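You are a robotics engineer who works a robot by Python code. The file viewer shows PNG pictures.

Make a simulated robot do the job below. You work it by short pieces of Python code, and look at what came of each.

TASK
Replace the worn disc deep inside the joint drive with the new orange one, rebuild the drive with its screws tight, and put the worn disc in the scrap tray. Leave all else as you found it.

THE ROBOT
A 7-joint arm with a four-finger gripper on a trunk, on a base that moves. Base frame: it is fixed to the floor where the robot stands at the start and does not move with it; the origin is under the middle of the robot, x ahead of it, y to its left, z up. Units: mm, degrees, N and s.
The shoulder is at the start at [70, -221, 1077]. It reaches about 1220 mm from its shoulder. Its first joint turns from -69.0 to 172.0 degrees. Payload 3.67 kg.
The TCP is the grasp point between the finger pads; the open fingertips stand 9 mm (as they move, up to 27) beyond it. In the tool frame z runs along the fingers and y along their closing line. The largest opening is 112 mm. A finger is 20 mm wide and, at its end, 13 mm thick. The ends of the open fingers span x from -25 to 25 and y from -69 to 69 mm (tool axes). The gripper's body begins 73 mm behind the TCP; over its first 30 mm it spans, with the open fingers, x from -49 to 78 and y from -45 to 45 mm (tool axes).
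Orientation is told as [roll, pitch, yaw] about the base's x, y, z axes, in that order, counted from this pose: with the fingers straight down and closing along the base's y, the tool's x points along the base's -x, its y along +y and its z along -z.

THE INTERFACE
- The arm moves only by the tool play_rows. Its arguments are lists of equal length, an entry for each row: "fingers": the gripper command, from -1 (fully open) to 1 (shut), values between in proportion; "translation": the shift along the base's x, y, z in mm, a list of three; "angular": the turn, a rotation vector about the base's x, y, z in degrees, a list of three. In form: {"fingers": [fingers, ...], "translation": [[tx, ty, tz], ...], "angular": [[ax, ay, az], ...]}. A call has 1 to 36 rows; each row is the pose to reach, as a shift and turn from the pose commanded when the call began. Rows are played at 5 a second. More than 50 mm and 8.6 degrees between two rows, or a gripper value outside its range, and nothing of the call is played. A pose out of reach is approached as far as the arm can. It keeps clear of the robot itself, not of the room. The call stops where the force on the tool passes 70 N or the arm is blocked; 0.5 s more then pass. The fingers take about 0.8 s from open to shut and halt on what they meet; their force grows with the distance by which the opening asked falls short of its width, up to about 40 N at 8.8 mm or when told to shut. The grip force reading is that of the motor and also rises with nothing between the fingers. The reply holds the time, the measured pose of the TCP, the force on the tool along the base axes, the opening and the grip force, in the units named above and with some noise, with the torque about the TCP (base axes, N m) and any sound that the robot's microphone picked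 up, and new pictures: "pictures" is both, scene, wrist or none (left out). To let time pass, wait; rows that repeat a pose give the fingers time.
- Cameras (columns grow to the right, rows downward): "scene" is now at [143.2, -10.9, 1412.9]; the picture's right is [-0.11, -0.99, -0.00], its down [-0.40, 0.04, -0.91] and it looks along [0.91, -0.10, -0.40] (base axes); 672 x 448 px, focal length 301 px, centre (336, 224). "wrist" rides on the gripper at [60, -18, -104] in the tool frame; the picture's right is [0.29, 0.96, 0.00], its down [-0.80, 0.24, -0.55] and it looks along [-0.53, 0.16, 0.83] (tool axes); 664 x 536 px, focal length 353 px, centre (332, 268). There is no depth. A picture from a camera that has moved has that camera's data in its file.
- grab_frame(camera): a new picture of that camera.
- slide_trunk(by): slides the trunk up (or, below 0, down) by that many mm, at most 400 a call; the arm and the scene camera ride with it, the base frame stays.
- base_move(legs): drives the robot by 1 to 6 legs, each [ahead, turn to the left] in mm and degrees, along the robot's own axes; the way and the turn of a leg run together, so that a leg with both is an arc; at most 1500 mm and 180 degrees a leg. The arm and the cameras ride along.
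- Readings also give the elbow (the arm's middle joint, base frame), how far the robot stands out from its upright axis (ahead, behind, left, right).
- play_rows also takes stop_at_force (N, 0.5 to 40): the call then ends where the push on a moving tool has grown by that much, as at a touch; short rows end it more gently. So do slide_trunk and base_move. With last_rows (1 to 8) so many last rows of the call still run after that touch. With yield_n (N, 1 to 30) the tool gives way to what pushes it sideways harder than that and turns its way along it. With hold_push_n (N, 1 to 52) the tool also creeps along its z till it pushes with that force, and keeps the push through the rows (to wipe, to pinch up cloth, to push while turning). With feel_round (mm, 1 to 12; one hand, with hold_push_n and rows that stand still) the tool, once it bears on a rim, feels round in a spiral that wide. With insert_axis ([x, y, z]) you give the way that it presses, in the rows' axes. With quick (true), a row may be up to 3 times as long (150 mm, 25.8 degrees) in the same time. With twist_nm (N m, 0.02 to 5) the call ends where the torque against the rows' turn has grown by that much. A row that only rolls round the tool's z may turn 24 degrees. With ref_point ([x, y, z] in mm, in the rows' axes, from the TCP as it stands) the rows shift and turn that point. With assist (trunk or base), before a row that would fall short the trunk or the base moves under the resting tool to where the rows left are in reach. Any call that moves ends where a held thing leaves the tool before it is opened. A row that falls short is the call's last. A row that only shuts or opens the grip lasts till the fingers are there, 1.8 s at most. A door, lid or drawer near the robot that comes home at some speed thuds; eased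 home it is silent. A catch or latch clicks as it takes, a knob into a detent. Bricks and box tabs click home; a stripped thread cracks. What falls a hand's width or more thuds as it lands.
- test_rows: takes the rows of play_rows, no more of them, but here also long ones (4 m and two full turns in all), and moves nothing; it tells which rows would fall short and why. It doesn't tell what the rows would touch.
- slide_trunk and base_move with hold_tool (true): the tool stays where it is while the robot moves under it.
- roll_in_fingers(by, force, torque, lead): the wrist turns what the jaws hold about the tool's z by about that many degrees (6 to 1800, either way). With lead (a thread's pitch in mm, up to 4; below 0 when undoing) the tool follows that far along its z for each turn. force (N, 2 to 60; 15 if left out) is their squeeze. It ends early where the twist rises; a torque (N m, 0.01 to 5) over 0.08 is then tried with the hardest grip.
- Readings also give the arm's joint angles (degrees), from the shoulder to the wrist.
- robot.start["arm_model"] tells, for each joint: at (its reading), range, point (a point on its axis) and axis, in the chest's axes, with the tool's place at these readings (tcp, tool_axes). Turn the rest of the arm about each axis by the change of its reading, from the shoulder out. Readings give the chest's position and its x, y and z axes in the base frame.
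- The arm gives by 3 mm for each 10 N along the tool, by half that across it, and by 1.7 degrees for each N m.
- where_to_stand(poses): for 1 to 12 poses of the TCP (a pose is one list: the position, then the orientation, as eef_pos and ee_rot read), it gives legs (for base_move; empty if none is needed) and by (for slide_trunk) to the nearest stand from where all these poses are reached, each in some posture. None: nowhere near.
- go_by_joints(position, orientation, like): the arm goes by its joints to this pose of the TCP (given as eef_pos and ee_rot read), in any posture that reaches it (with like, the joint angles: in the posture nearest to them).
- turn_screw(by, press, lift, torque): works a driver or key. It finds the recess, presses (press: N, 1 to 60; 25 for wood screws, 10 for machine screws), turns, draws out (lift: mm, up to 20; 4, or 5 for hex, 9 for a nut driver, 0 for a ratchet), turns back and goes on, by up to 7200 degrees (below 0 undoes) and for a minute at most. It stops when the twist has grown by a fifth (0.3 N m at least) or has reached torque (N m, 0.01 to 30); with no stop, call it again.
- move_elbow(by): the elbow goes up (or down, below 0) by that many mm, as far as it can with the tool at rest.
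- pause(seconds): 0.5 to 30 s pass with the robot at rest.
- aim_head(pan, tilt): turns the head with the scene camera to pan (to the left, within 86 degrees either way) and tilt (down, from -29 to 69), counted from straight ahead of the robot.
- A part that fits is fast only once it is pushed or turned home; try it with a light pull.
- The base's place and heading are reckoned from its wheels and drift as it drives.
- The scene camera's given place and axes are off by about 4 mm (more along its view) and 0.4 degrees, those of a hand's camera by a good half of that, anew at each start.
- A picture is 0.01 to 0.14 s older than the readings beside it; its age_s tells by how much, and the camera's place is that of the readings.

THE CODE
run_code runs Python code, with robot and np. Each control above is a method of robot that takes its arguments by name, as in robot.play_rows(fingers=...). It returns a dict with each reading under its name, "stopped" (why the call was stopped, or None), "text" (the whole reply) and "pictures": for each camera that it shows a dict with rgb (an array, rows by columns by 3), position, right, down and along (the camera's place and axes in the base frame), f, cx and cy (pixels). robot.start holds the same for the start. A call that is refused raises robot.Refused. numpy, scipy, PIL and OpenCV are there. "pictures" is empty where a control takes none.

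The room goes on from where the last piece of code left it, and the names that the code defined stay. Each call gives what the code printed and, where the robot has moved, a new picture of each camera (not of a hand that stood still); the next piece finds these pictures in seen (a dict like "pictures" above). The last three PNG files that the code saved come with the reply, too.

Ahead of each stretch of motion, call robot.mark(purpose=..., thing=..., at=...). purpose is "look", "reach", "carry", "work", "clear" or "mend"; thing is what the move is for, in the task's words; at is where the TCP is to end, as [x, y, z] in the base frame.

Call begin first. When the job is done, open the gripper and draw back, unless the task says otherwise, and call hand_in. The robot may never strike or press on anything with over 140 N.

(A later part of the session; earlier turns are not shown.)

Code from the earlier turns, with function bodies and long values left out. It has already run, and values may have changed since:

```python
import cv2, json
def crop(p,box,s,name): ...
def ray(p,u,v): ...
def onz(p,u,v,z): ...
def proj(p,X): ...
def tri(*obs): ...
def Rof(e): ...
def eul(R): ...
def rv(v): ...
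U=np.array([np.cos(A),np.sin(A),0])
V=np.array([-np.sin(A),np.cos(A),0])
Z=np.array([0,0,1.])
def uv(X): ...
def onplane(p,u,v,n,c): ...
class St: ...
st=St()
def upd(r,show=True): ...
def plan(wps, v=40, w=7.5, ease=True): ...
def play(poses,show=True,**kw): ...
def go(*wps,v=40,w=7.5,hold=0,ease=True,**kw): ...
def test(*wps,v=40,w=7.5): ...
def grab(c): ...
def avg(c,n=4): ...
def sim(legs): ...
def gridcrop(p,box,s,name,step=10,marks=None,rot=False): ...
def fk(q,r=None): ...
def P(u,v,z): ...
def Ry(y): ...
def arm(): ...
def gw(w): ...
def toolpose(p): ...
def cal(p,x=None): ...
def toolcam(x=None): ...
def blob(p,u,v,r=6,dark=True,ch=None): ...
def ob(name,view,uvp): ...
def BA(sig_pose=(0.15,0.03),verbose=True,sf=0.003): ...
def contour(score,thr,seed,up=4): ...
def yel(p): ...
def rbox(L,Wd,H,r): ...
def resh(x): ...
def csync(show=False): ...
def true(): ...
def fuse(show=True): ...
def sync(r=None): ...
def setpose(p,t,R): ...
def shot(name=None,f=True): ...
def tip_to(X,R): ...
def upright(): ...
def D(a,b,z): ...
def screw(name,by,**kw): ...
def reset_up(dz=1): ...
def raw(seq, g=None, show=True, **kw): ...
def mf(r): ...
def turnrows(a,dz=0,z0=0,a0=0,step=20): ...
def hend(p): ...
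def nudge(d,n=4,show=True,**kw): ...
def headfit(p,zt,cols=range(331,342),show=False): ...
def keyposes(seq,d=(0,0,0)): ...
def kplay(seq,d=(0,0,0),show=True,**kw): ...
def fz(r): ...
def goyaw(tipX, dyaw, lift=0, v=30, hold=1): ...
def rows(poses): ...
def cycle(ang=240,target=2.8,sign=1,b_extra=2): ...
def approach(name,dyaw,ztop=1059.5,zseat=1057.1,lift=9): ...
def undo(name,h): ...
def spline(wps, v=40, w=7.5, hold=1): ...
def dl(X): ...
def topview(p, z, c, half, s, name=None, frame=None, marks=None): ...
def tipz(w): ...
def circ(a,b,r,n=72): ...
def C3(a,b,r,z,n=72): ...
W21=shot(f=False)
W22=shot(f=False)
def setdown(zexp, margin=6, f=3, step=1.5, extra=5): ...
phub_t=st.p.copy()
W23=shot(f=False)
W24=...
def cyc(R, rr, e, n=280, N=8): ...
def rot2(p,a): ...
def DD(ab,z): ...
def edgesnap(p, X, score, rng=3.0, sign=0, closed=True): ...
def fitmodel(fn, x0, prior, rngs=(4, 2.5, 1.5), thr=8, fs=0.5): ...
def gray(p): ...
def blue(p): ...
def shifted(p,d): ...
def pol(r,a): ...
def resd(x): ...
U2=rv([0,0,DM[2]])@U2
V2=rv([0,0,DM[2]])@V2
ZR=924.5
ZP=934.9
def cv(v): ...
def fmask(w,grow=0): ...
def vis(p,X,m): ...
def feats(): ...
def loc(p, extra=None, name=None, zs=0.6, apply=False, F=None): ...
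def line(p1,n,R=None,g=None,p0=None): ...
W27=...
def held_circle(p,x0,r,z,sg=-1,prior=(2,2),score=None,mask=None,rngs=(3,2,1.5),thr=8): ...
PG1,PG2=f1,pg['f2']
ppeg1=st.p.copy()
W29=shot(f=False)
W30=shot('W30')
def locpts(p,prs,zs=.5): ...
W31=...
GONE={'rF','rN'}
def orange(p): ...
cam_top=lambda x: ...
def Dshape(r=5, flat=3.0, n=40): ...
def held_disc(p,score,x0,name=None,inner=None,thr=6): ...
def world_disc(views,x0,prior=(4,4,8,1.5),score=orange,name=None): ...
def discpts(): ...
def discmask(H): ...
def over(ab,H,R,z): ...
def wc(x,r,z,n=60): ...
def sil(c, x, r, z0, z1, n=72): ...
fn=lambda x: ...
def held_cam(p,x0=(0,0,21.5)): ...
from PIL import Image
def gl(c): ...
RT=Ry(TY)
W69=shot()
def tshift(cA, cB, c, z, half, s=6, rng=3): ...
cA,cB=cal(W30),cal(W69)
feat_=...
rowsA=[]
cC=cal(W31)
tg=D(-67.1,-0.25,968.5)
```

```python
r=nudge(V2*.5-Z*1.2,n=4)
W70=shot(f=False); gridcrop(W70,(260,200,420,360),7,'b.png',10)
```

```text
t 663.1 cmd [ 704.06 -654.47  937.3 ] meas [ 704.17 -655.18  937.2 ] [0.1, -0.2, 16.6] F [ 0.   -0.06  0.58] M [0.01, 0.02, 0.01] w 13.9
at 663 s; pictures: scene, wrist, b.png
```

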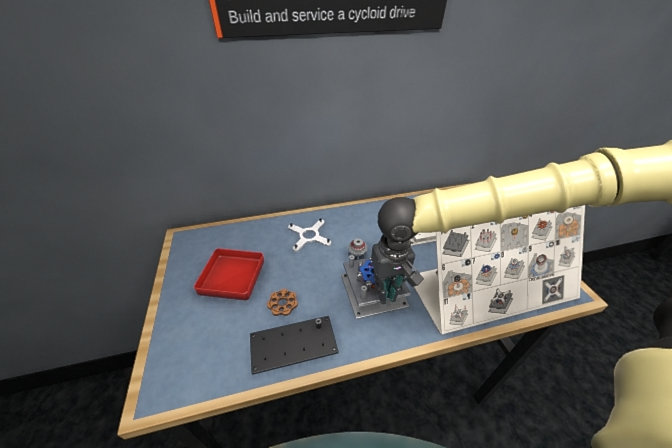

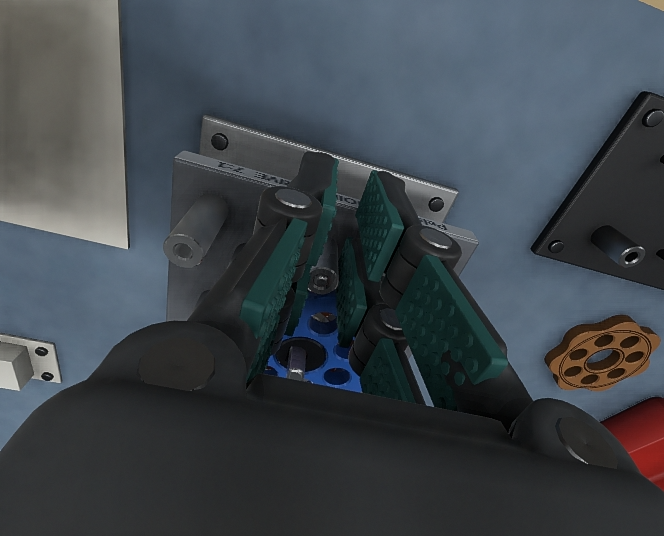

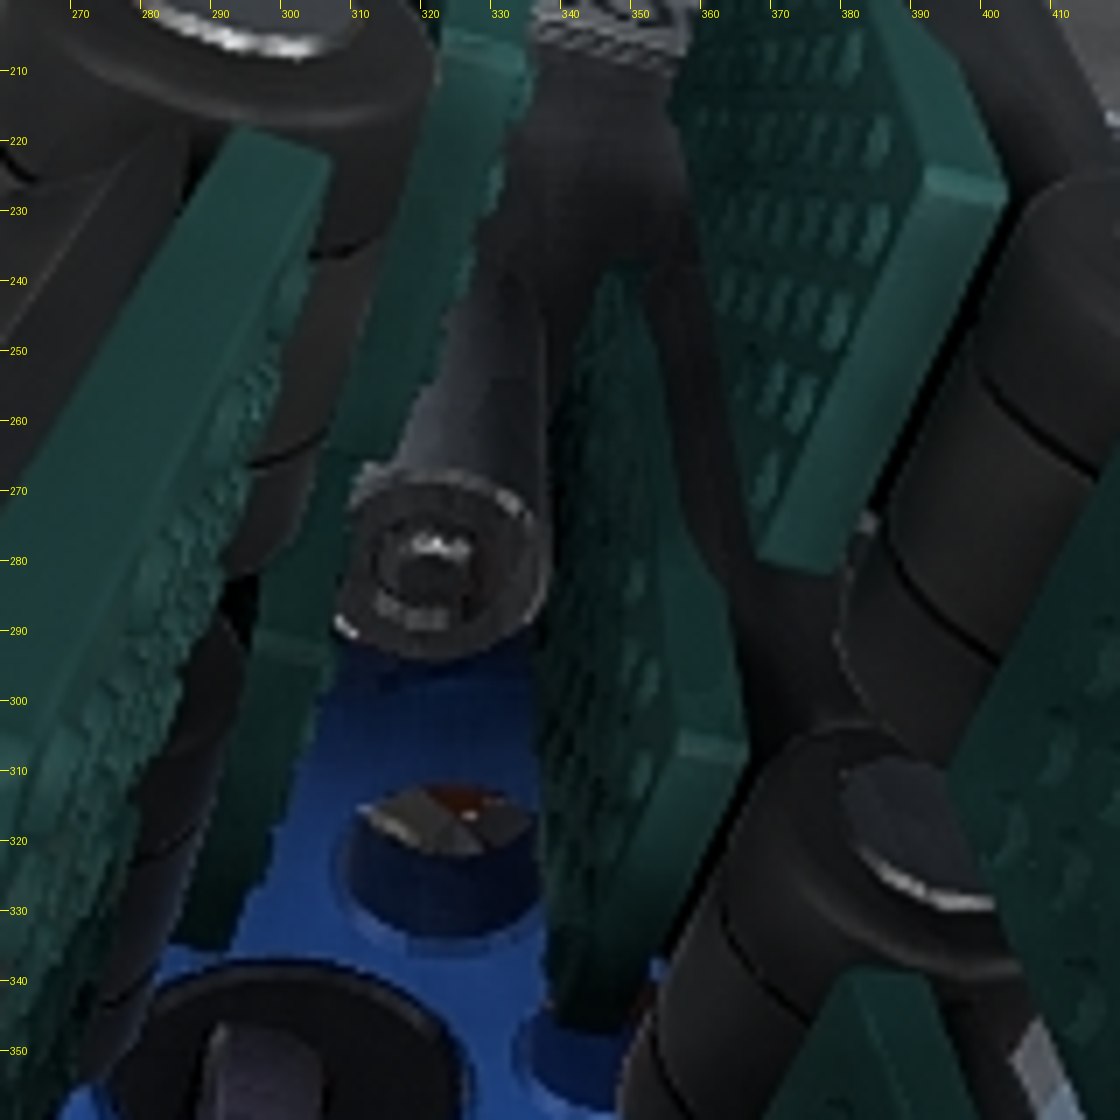

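```python
GONE.discard('rN')
p0=st.p.copy()
robot.mark(purpose='clear',thing='near roller',at=(p0+Z*40).tolist())
r=play([(p0+Z*.3,RT,gw(22))]*2,show=False)
robot.mark(purpose='reach',thing='far roller',at=ppeg1.tolist())
tg=ppeg1+Z*20+V*1.0
r=play(spline([(p0+Z*22,None,None),(p0+Z*42+V*10,None,None),(P(708,-560,975),None,None),(P(716,-492,945),None,None),(tg,RT,None)],v=[15,20,40,35,18],hold=2))
W71=shot(); c_=cal(W71)
gridcrop(np.clip(W71['rgb']*1.5,0,255).astype(np.uint8),(290,100,410,220),9,'b.png',10,marks=[proj(c_,np.c_[circ(PG1[0],PG1[1],6.6,36),np.full(36,871)])])
```

```text
t 666.6 pos [824.2, -256.0, 904.2] rot [0.1, -0.2, 16.6] F [0.4, -0.4, -0.7] M [0.03, -0.02, 0.02] w 22.1 gf 0.0 stop None
    mean force: [0.24, -0.23, -0.5] | joints allow a turn about the tool's z of: [80.0, -260.0]
  innov [-0.35  1.28 -1.3 ] [-0.38 -0.77  0.41] [ 0.15 -0.1  -0.26] -> est [ 716.88 -481.95  905.28] [ 0.04 -0.05 16.81]
at 667 s; pictures: scene, wrist, b.png
```

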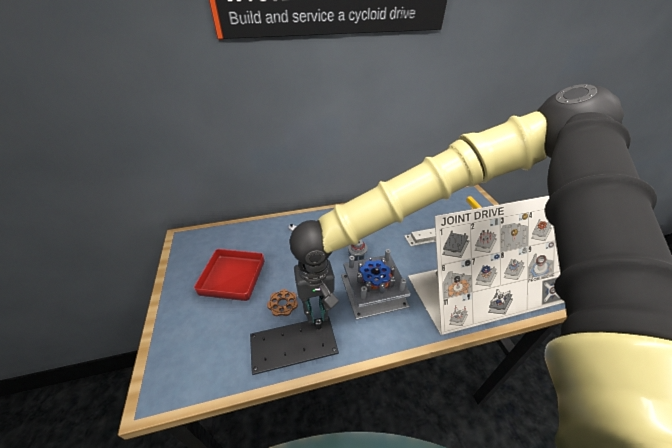

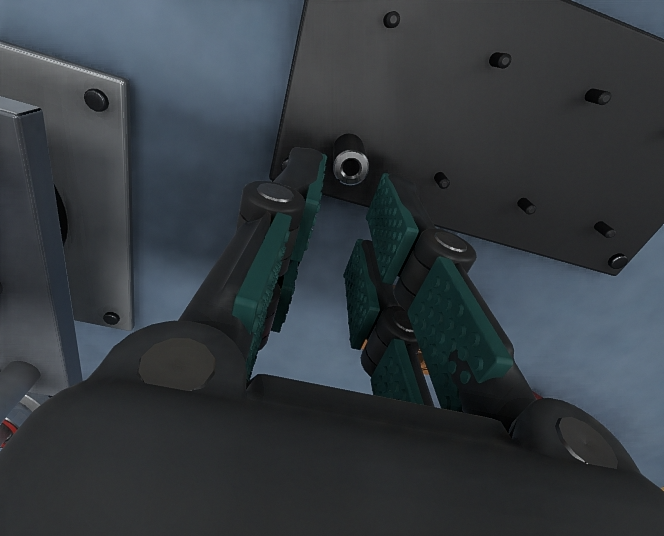

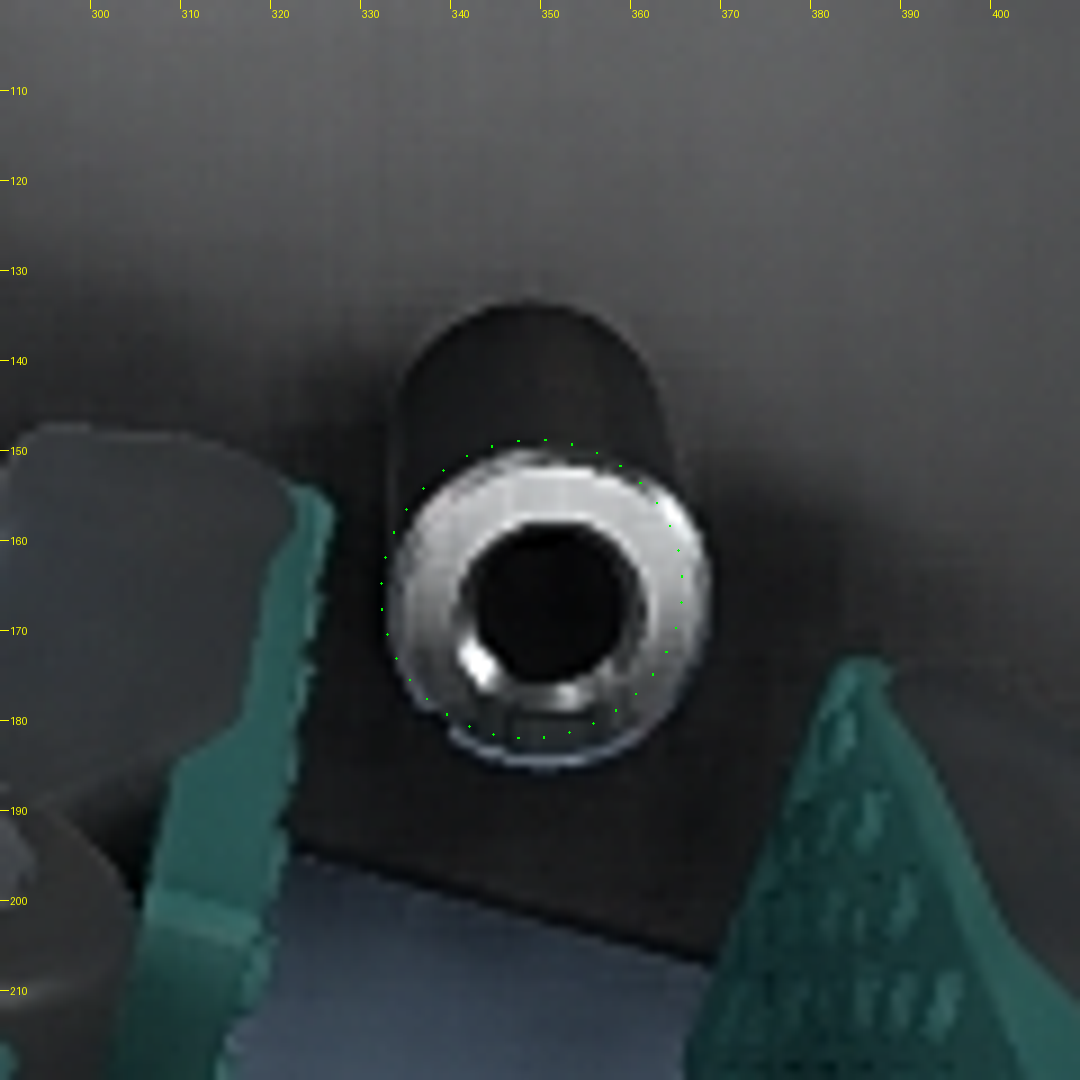

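```python
X_=onz(c_,351,167.5,871); print(uv(X_))
tg=X_-RT@np.array([21.6,.4,0]); tg[2]=885.5; print(uv(tg))
r=play(spline([(tg,RT,gw(22))],v=9,hold=1),stop_at_force=5,show=False); print(r['stopped'],r['contact_force'])
if not r['stopped']:
    r=play([(tg,RT,1.0)]*3)
    W72=shot(f=False)
    ims=[np.clip(W_['rgb'][140:230,310:400]*1.4,0,255).astype(np.uint8) for W_ in (W27,W29,W72)]
    Image.fromarray(np.hstack(ims)).resize((1890,630),Image.BICUBIC).save('a.png')
```

```text
[ 695.84 -482.13  871.  ]
[ 717.44 -482.42  885.5 ]
None [0.4, -1.7, 0.4]
t 669.4 pos [826.1, -257.2, 885.6] rot [0.2, -0.2, 16.6] F [-1.5, 0.3, 0.2] M [-0.02, 0.01, 0.0] w 13.9 gf 40.3 stop None
    mean force: [0.0, 0.0, -0.04] | joints allow a turn about the tool's z of: [80.0, -260.0]
at 669 s; pictures: scene, wrist, a.png
```

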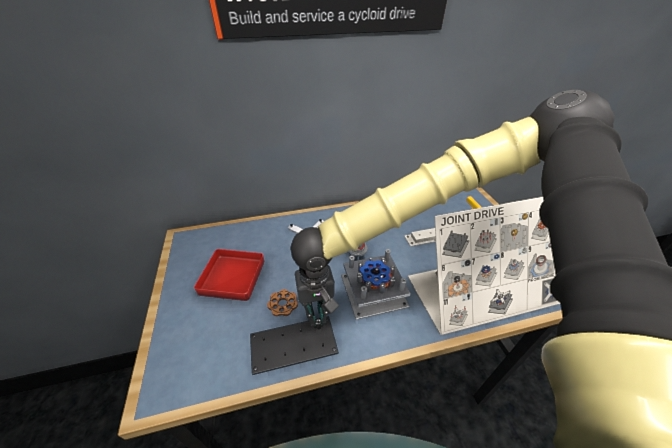

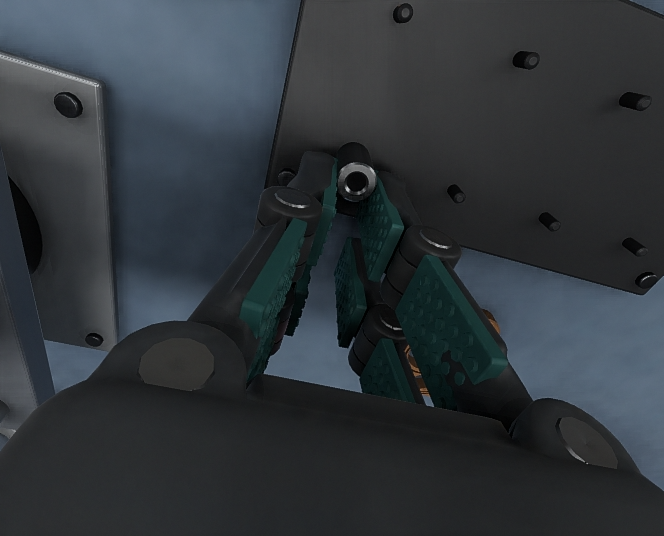

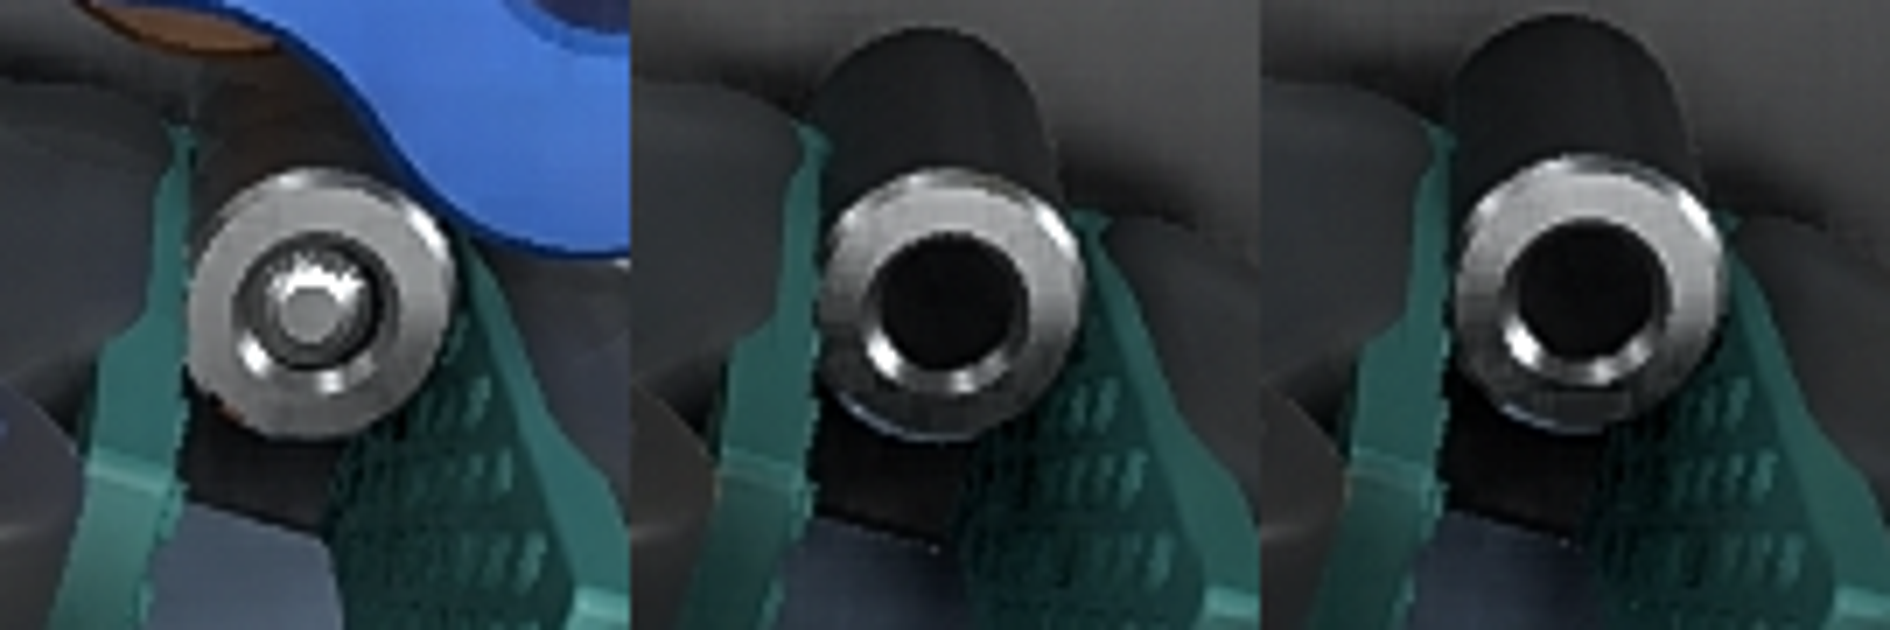

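```python
hr0=onz(toolcam(),355.9,183.5,14.5); hr=onz(toolcam(),357.3,181.9,14.5); print(hr0,hr)
p0=st.p.copy()
tg=over([46,0],hr,RT,970.)
robot.mark(purpose='carry',thing='far roller',at=(tg-Z*31).tolist())
r=play(spline([(p0+Z*22,None,None),(P(730,-497,955),None,None),(P(790,-570,990),None,None),(P(833,-644,986),None,None),(tg,RT,None)],v=[15,35,40,30,14],hold=2))
W73=shot()
dm=np.zeros((536,664),np.uint8); cv2.circle(dm,(355,170),30,1,-1)
q=loc(W73,extra=dm>0,name='l.png')
print('roller in drive',dl(q['t']+q['R']@(hr+[0,0,27])))
q0=loc(W27); print('then',dl(q0['t']+q0['R']@hr0))
```

```text
[22.08  0.45 14.5 ] [22.77  0.73 14.5 ]
t 672.0 pos [992.1, -388.0, 969.1] rot [0.0, 0.1, 16.7] F [0.2, 0.2, 0.2] M [-0.02, -0.04, 0.01] w 13.9 gf 39.9 stop None
    mean force: [0.36, -0.12, -0.52] | joints allow a turn about the tool's z of: [110.0, -230.0]
  innov [-0.02 -0.53 -0.9 ] [0.01 0.11 0.59] [-0.04  0.15 -0.13] -> est [ 839.92 -654.84  969.92] [ 0.    0.06 16.85]
loc offset [ 0.44 -0.2  -0.27] yaw -0.07 (237, 0.4098740666756312) tcp in drive [ 69.21  -1.05 969.65]
roller in drive [ 46.4   -0.27 928.17]
loc offset [ 0.42  0.04 -0.46] yaw 0.14 (194, 0.5606669348146216) tcp in drive [ 68.02   0.03 938.54]
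then [ 45.94   0.43 924.04]
at 672 s; pictures: scene, wrist, l.png
```

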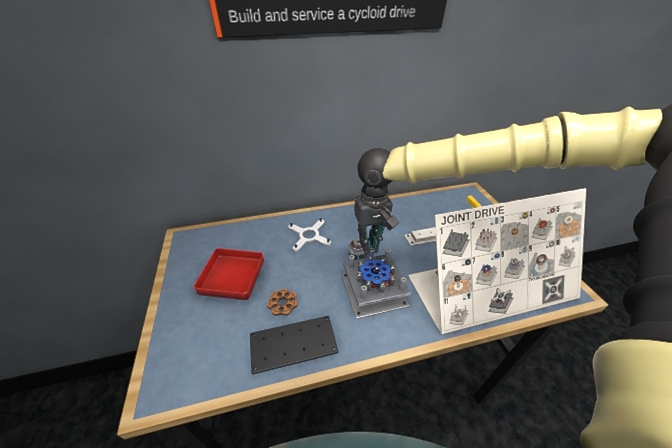

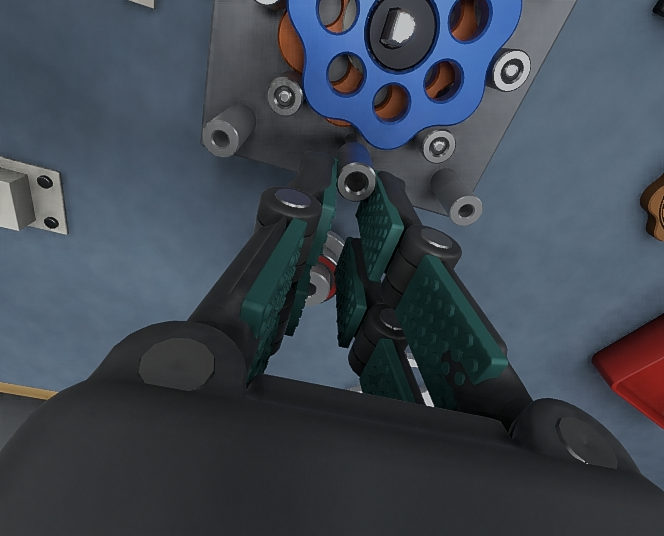

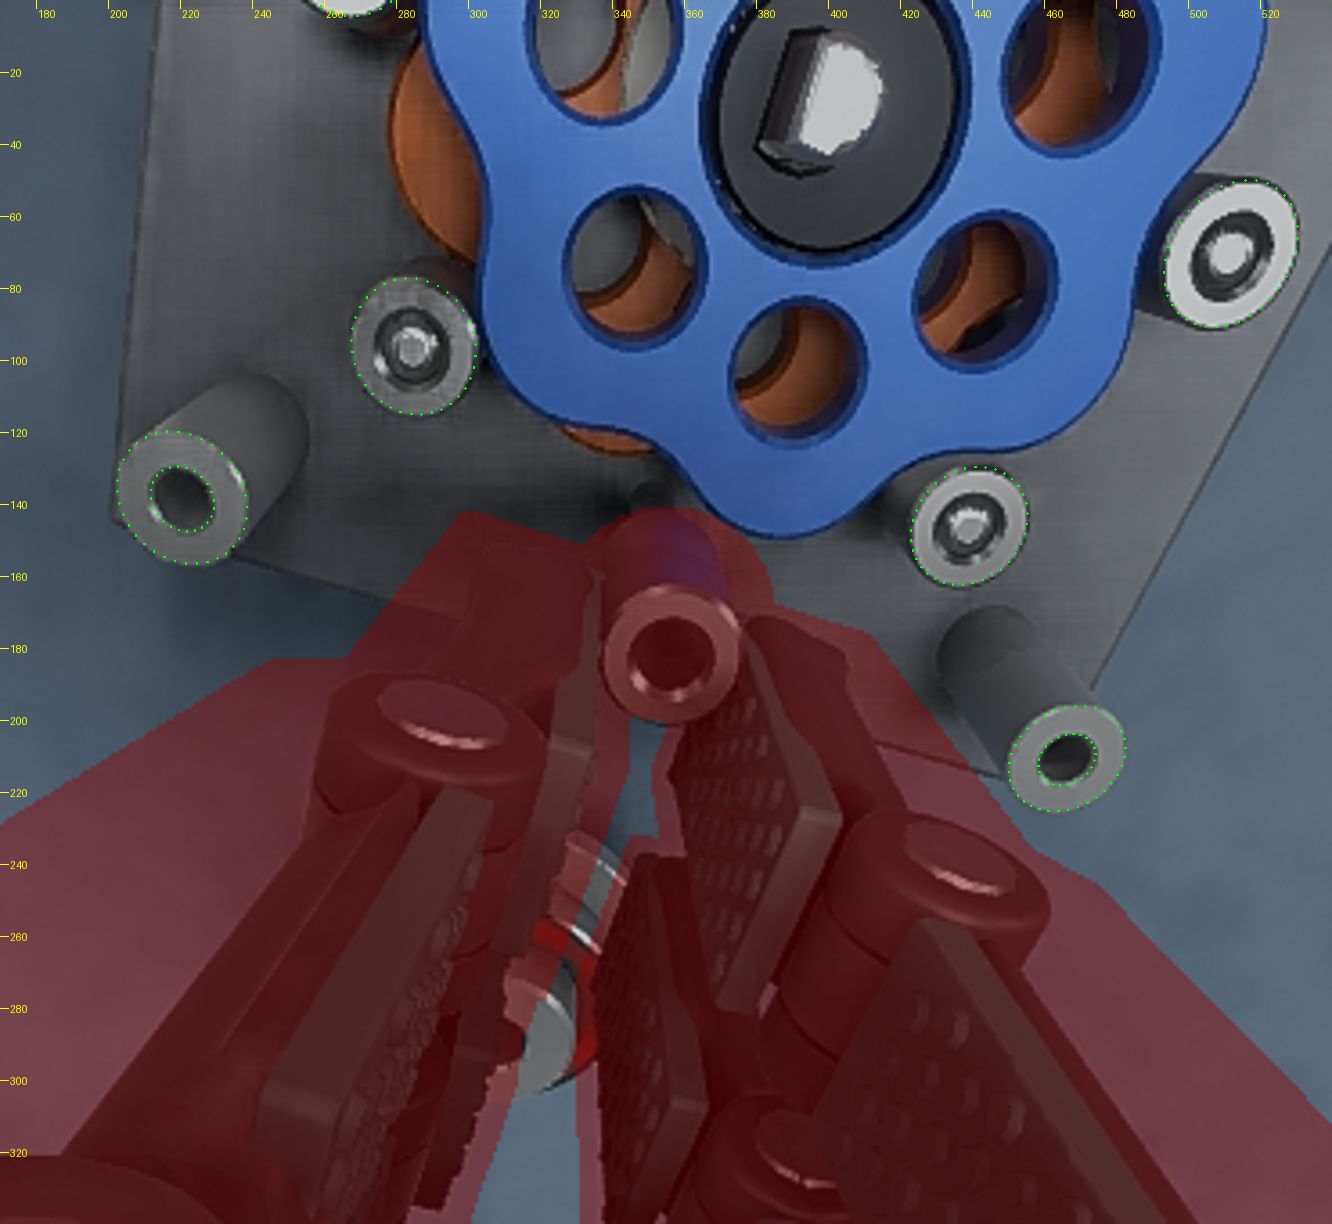

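```python
tg=st.p-U2*.35+V2*.55-Z*1.4
r=play([(tg,st.R,1.0)]*2,show=False)
r=setdown(939,f=3.5,step=2,extra=3)
r=nudge([0,0,0],n=3)
W74=shot(f=False); q=loc(W74,extra=dm>0); print('roller in drive',dl(q['t']+q['R']@hr))
ims=[np.clip(W_['rgb'][130:230,305:405]*1.2,0,255).astype(np.uint8) for W_ in (W27,W74)]
Image.fromarray(np.hstack(ims)).resize((1400,700),Image.BICUBIC).save('a.png')
```

```text
NO TOUCH [ 839.57 -654.29  936.52] F [0.6, 0.9, 0.9] w 13.9 
t 676.9 cmd [ 839.57 -654.29  936.52] meas [ 839.36 -653.22  936.5 ] [0.1, 0.1, 16.7] F [0.82 1.07 0.6 ] M [0.03, 0.0, -0.02] w 13.9  
loc offset [ 0.57 -0.33  0.89] yaw -0.12 (198, 0.572368581591332) tcp in drive [ 68.98  -0.63 937.4 ]
roller in drive [ 46.2    0.17 922.93]
at 677 s; pictures: scene, wrist, a.png
```

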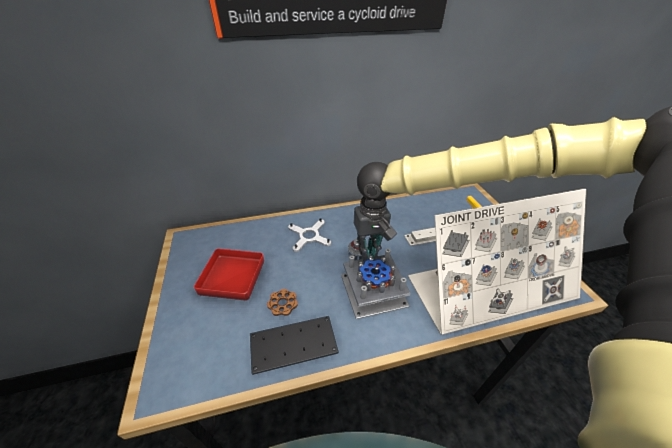

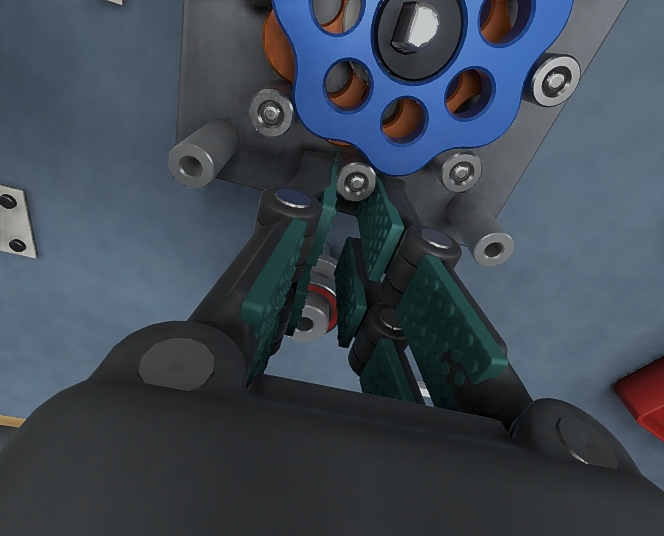

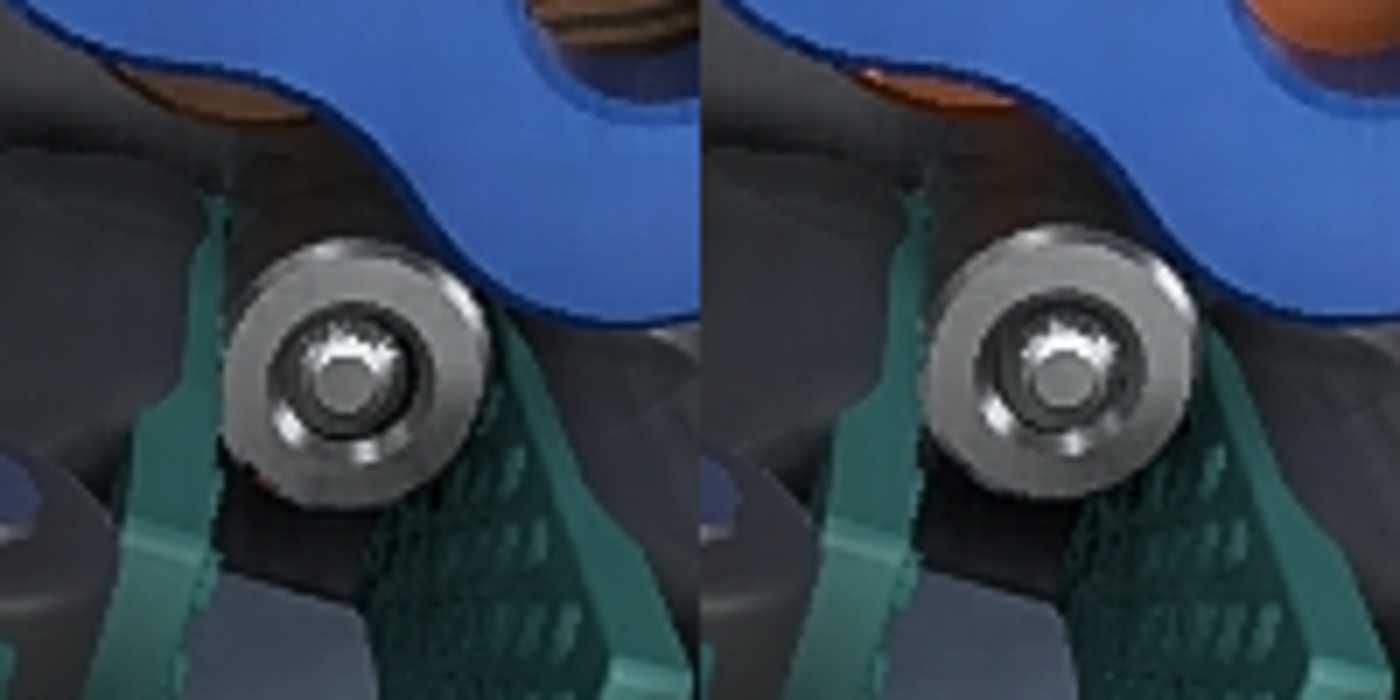

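```python
GONE.discard('rF')
p0=st.p.copy()
robot.mark(purpose='clear',thing='far roller',at=(p0+Z*25).tolist())
r=play([(p0+Z*.3,st.R,gw(22))]*2,show=False)
robot.mark(purpose='reach',thing='output hub',at=phub_t.tolist())
print(uv(phub_t))
for k_ in ['W20','W21','W22','W23','W24','W25']:
    t_,R_=toolpose(globals()[k_]); print(k_,uv(t_),eul(R_),globals()[k_]['w'])
tg=np.r_[phub_t[:2],934.]
r=play(spline([(p0+Z*20+U*2,None,None),(P(870,-652,962),None,gw(34)),(tg,Ry(17.2),gw(42))],v=[15,25,22],hold=2))
W75=shot()
ims=[W_['rgb'][100:360,210:470] for W_ in (W21,W22,W23,W24,W75)]
Image.fromarray(np.hstack(ims)).resize((1950,390),Image.BICUBIC).save('a.png')
gridcrop(W75,(250,120,430,300),6,'b.png',10)
```

```text
[ 914.14 -649.97  912.5 ]
W20 [ 772.33 -654.1  1003.94] [-0.12  0.02 17.23] 75.4
W21 [ 771.95 -654.24  971.3 ] [-0.   0.  17.2] 26.0
W22 [ 771.95 -654.24 1015.3 ] [-0.   0.  17.2] 26.0
W23 [ 914.14 -649.97  912.5 ] [-0.01  0.07 17.24] 26.0
W24 [ 914.14 -649.97  912.5 ] [-0.01  0.07 17.24] 41.9
W25 [ 771.57 -654.6   984.28] [ 0.1  -0.12 17.27] 103.1
t 679.6 pos [1062.0, -361.2, 935.6] rot [0.1, 0.0, 17.2] F [0.6, 0.6, 0.3] M [0.05, 0.01, 0.02] w 42.2 gf 0.0 stop None
    mean force: [0.67, -0.04, -0.39] | joints allow a turn about the tool's z of: [120.0, -220.0]
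  innov [0.41 0.43 1.6 ] [ 0.4   0.26 -0.11] [0.07 0.09 0.06] -> est [ 914.3  -649.84  934.29] [ 0.03  0.02 17.22]
at 680 s; pictures: scene, wrist, a.png, b.png
```

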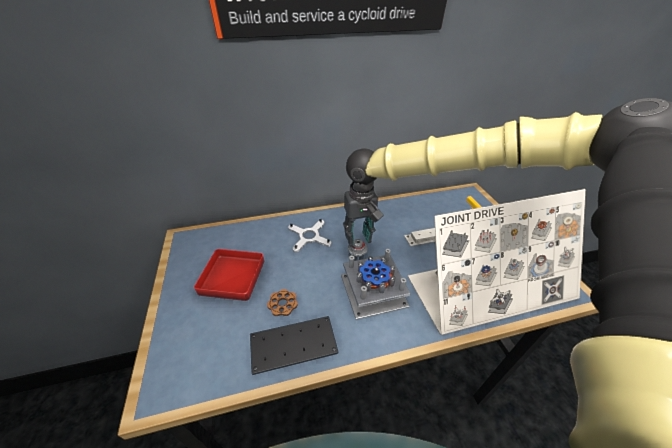

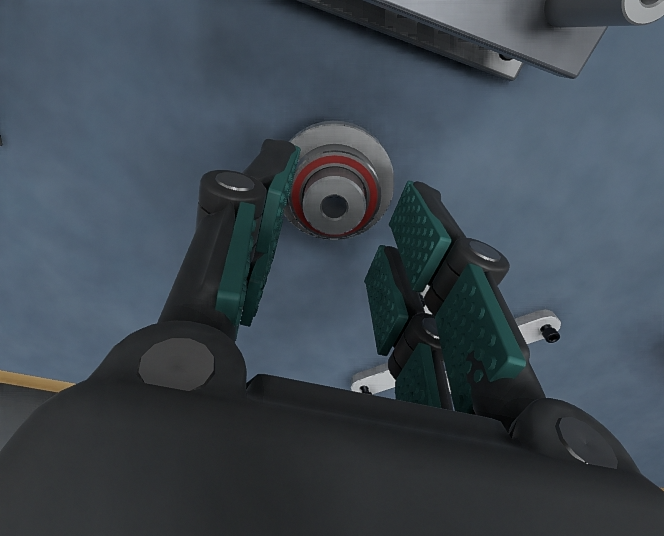

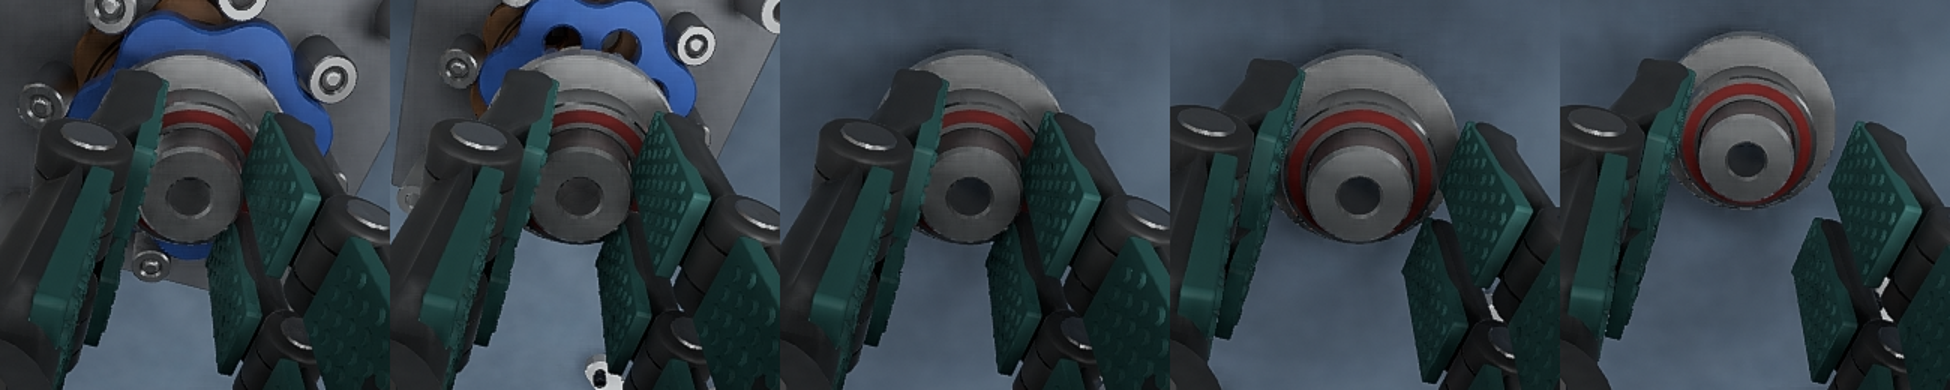

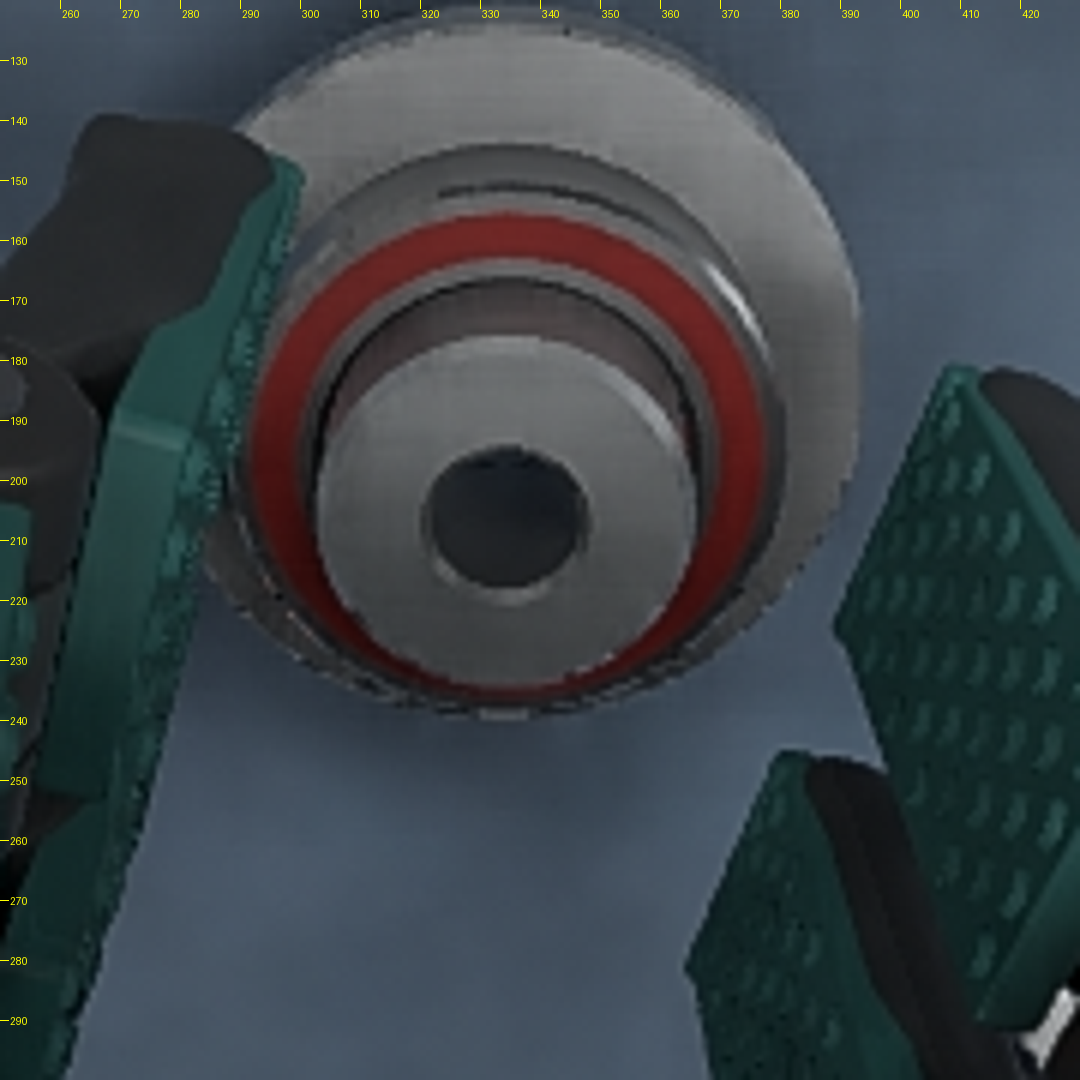

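```python
c_=cal(W75)
def red(p): a=p['rgb'].astype(float); return a[...,0]-a[...,1]
def ringfit(W_,x0,zfix=None,name=None):
    tc_=toolcam(); m=fmask(W_['w'],1); sc=red(W_)
    def fn(x):
        o=[]
        for r_,sg in ((x[3],-1),(x[4],1)):
            X=np.c_[circ(x[0],x[1],r_,72),np.full(72,x[2])]; pr=proj(tc_,X)
            hubtop=proj(tc_,np.array([x[0],x[1],x[2]-10.6])); k=vis(tc_,X,m)&(pr[:,1]<hubtop[1]+8)
            o.append((tc_,X,sc,sg,k))
        return o
    x=fitmodel(fn,x0,[3,3,1.5,1,1],rngs=(4,2.5,1.5),thr=8)
    if name: gridcrop(W_,(250,120,430,300),6,name,10,marks=[proj(tc_,f[1]) for f in fn(x)])
    print('ring',x,fitmodel.info); return x
for W_,z_ in ((W24,19.3),(W75,41.1)):
    print(held_circle(W_,[0,0],6.0,z_,sg=1))
hh=held_circle(W75,[0,0],6.0,41.1,sg=1); h24=held_circle(W24,[0,0],6.0,19.3,sg=1)
tg=st.p+st.R@np.r_[hh-h24,0]; tg[2]=912.7; print(uv(tg))
r=play(spline([(tg,Ry(17.2),gw(42))],v=9,hold=1),stop_at_force=5,show=False); print(r['stopped'],r['contact_force'])
if not r['stopped']:
    r=play([(tg,Ry(17.2),1.0)]*3)
    W76=shot(f=False)
    ims=[np.clip(W_['rgb'][120:280,270:410]*1.3,0,255).astype(np.uint8) for W_ in (W22,W23,W76)]
    Image.fromarray(np.hstack(ims)).resize((1890,720),Image.BICUBIC).save('a.png')
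    for W_ in (W21,W22,W23,W76): print(held_circle(W_,[0,0],6.0,19.3,sg=1))
```

```text
[-0.06 -0.23]
[ 0.5  -0.67]
[ 913.74 -650.28  912.7 ]
None [-0.1, 0.6, -0.5]
t 682.1 pos [1061.6, -361.6, 912.5] rot [0.1, 0.0, 17.2] F [-1.2, -0.4, 1.9] M [-0.01, 0.02, -0.04] w 25.5 gf 39.9 stop None
    mean force: [-0.25, -0.78, 1.15] | joints allow a turn about the tool's z of: [120.0, -220.0]
[-0.    0.01]
[-0.03  0.1 ]
[-0.25  0.05]
[ 0.18 -0.25]
at 682 s; pictures: scene, wrist, a.png
```

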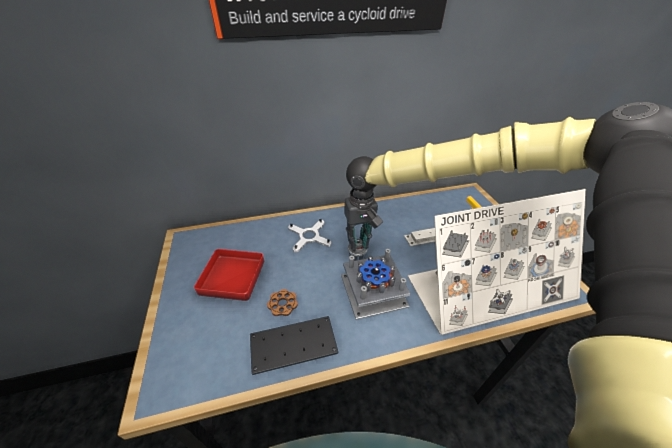

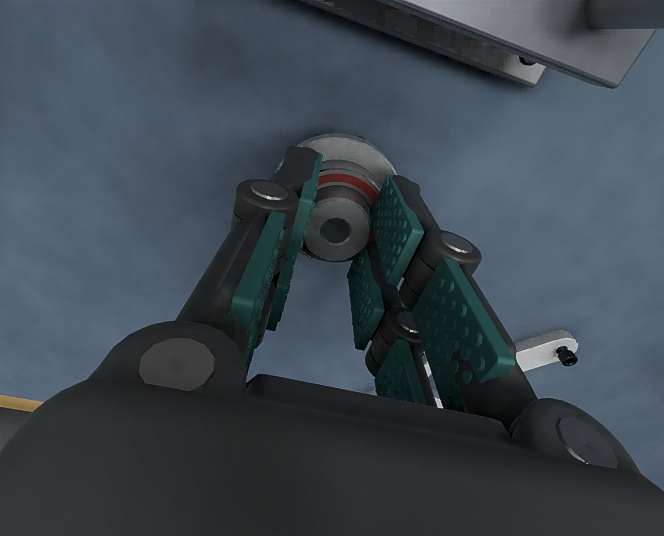

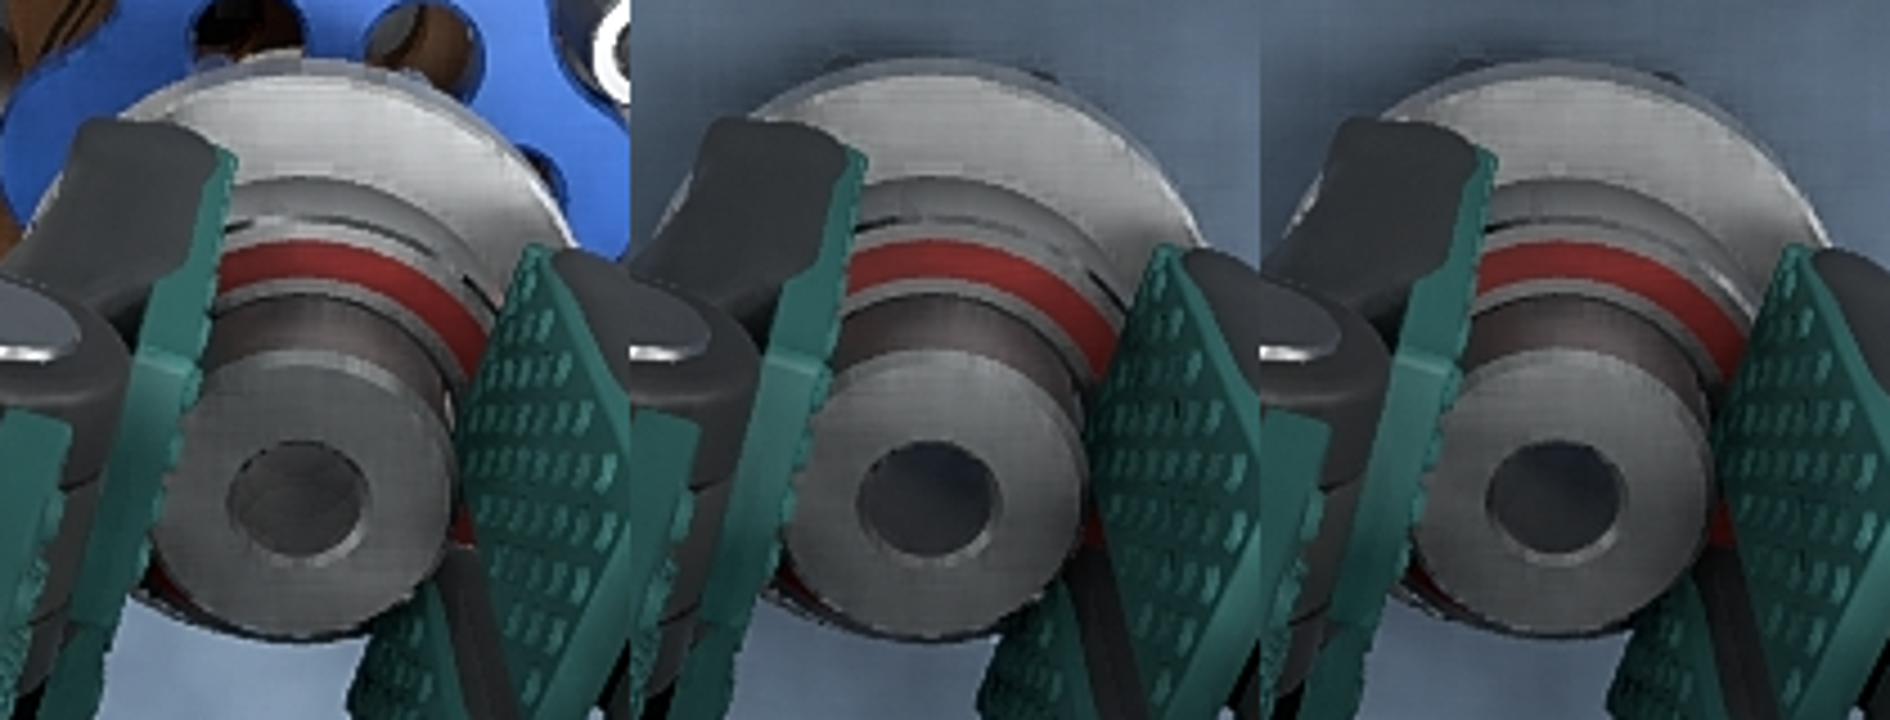

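```python
p0=st.p.copy(); RH=Ry(17.2)
robot.mark(purpose='carry',thing='output hub',at=D(0.5,0.2,972.9).tolist())
tg=D(0.5,0.2,1016.)
r=play(spline([(p0+Z*40,None,None),(P(895,-651,1005),None,None),(P(830,-653,1022),None,None),(tg,RH,None)],v=[22,30,35,25],hold=2))
W77=shot()
hm=np.zeros((536,664),np.uint8); cv2.circle(hm,(335,198),70,1,-1); hm=hm>0
q=loc(W77,extra=hm,name='l.png'); print(eul(q['R']))
GONE=set()
q22=loc(W22,extra=hm); print(eul(q22['R']))
q21=loc(W21,extra=hm); print(eul(q21['R']))
ims=[np.clip(W_['rgb'][50:210,240:450]*1.3,0,255).astype(np.uint8) for W_ in (W22,W77)]
Image.fromarray(np.hstack(ims)).resize((1890,720),Image.BICUBIC).save('a.png')
```

```text
t 684.6 pos [926.2, -406.4, 1015.0] rot [0.1, 0.0, 17.2] F [-0.8, 0.1, -1.6] M [0.0, 0.03, 0.02] w 25.5 gf 39.8 stop None
    mean force: [-0.3, -0.08, -1.84] | joints allow a turn about the tool's z of: [110.0, -230.0]
  innov [-0.16  0.1  -1.  ] [0.16 0.53 0.36] [0.07 0.05 0.05] -> est [ 771.66 -654.03 1015.86] [ 0.03  0.01 17.22]
loc offset [-0.29  0.36  0.39] yaw -0.04 (258, 0.2835000409096001) tcp in drive [   0.22    0.7  1016.25]
[ 0.03  0.01 17.17]
loc offset [-0.63 -1.02  0.34] yaw 0.00 (261, 0.2741634864612963) tcp in drive [   0.16   -0.9  1015.64]
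[-0.   0.  17.2]
loc offset [-0.61 -0.71  2.52] yaw 0.02 (259, 0.39819906673223915) tcp in drive [  0.18  -0.59 973.82]
[-0.    0.   17.22]
at 685 s; pictures: scene, wrist, l.png, a.png
```

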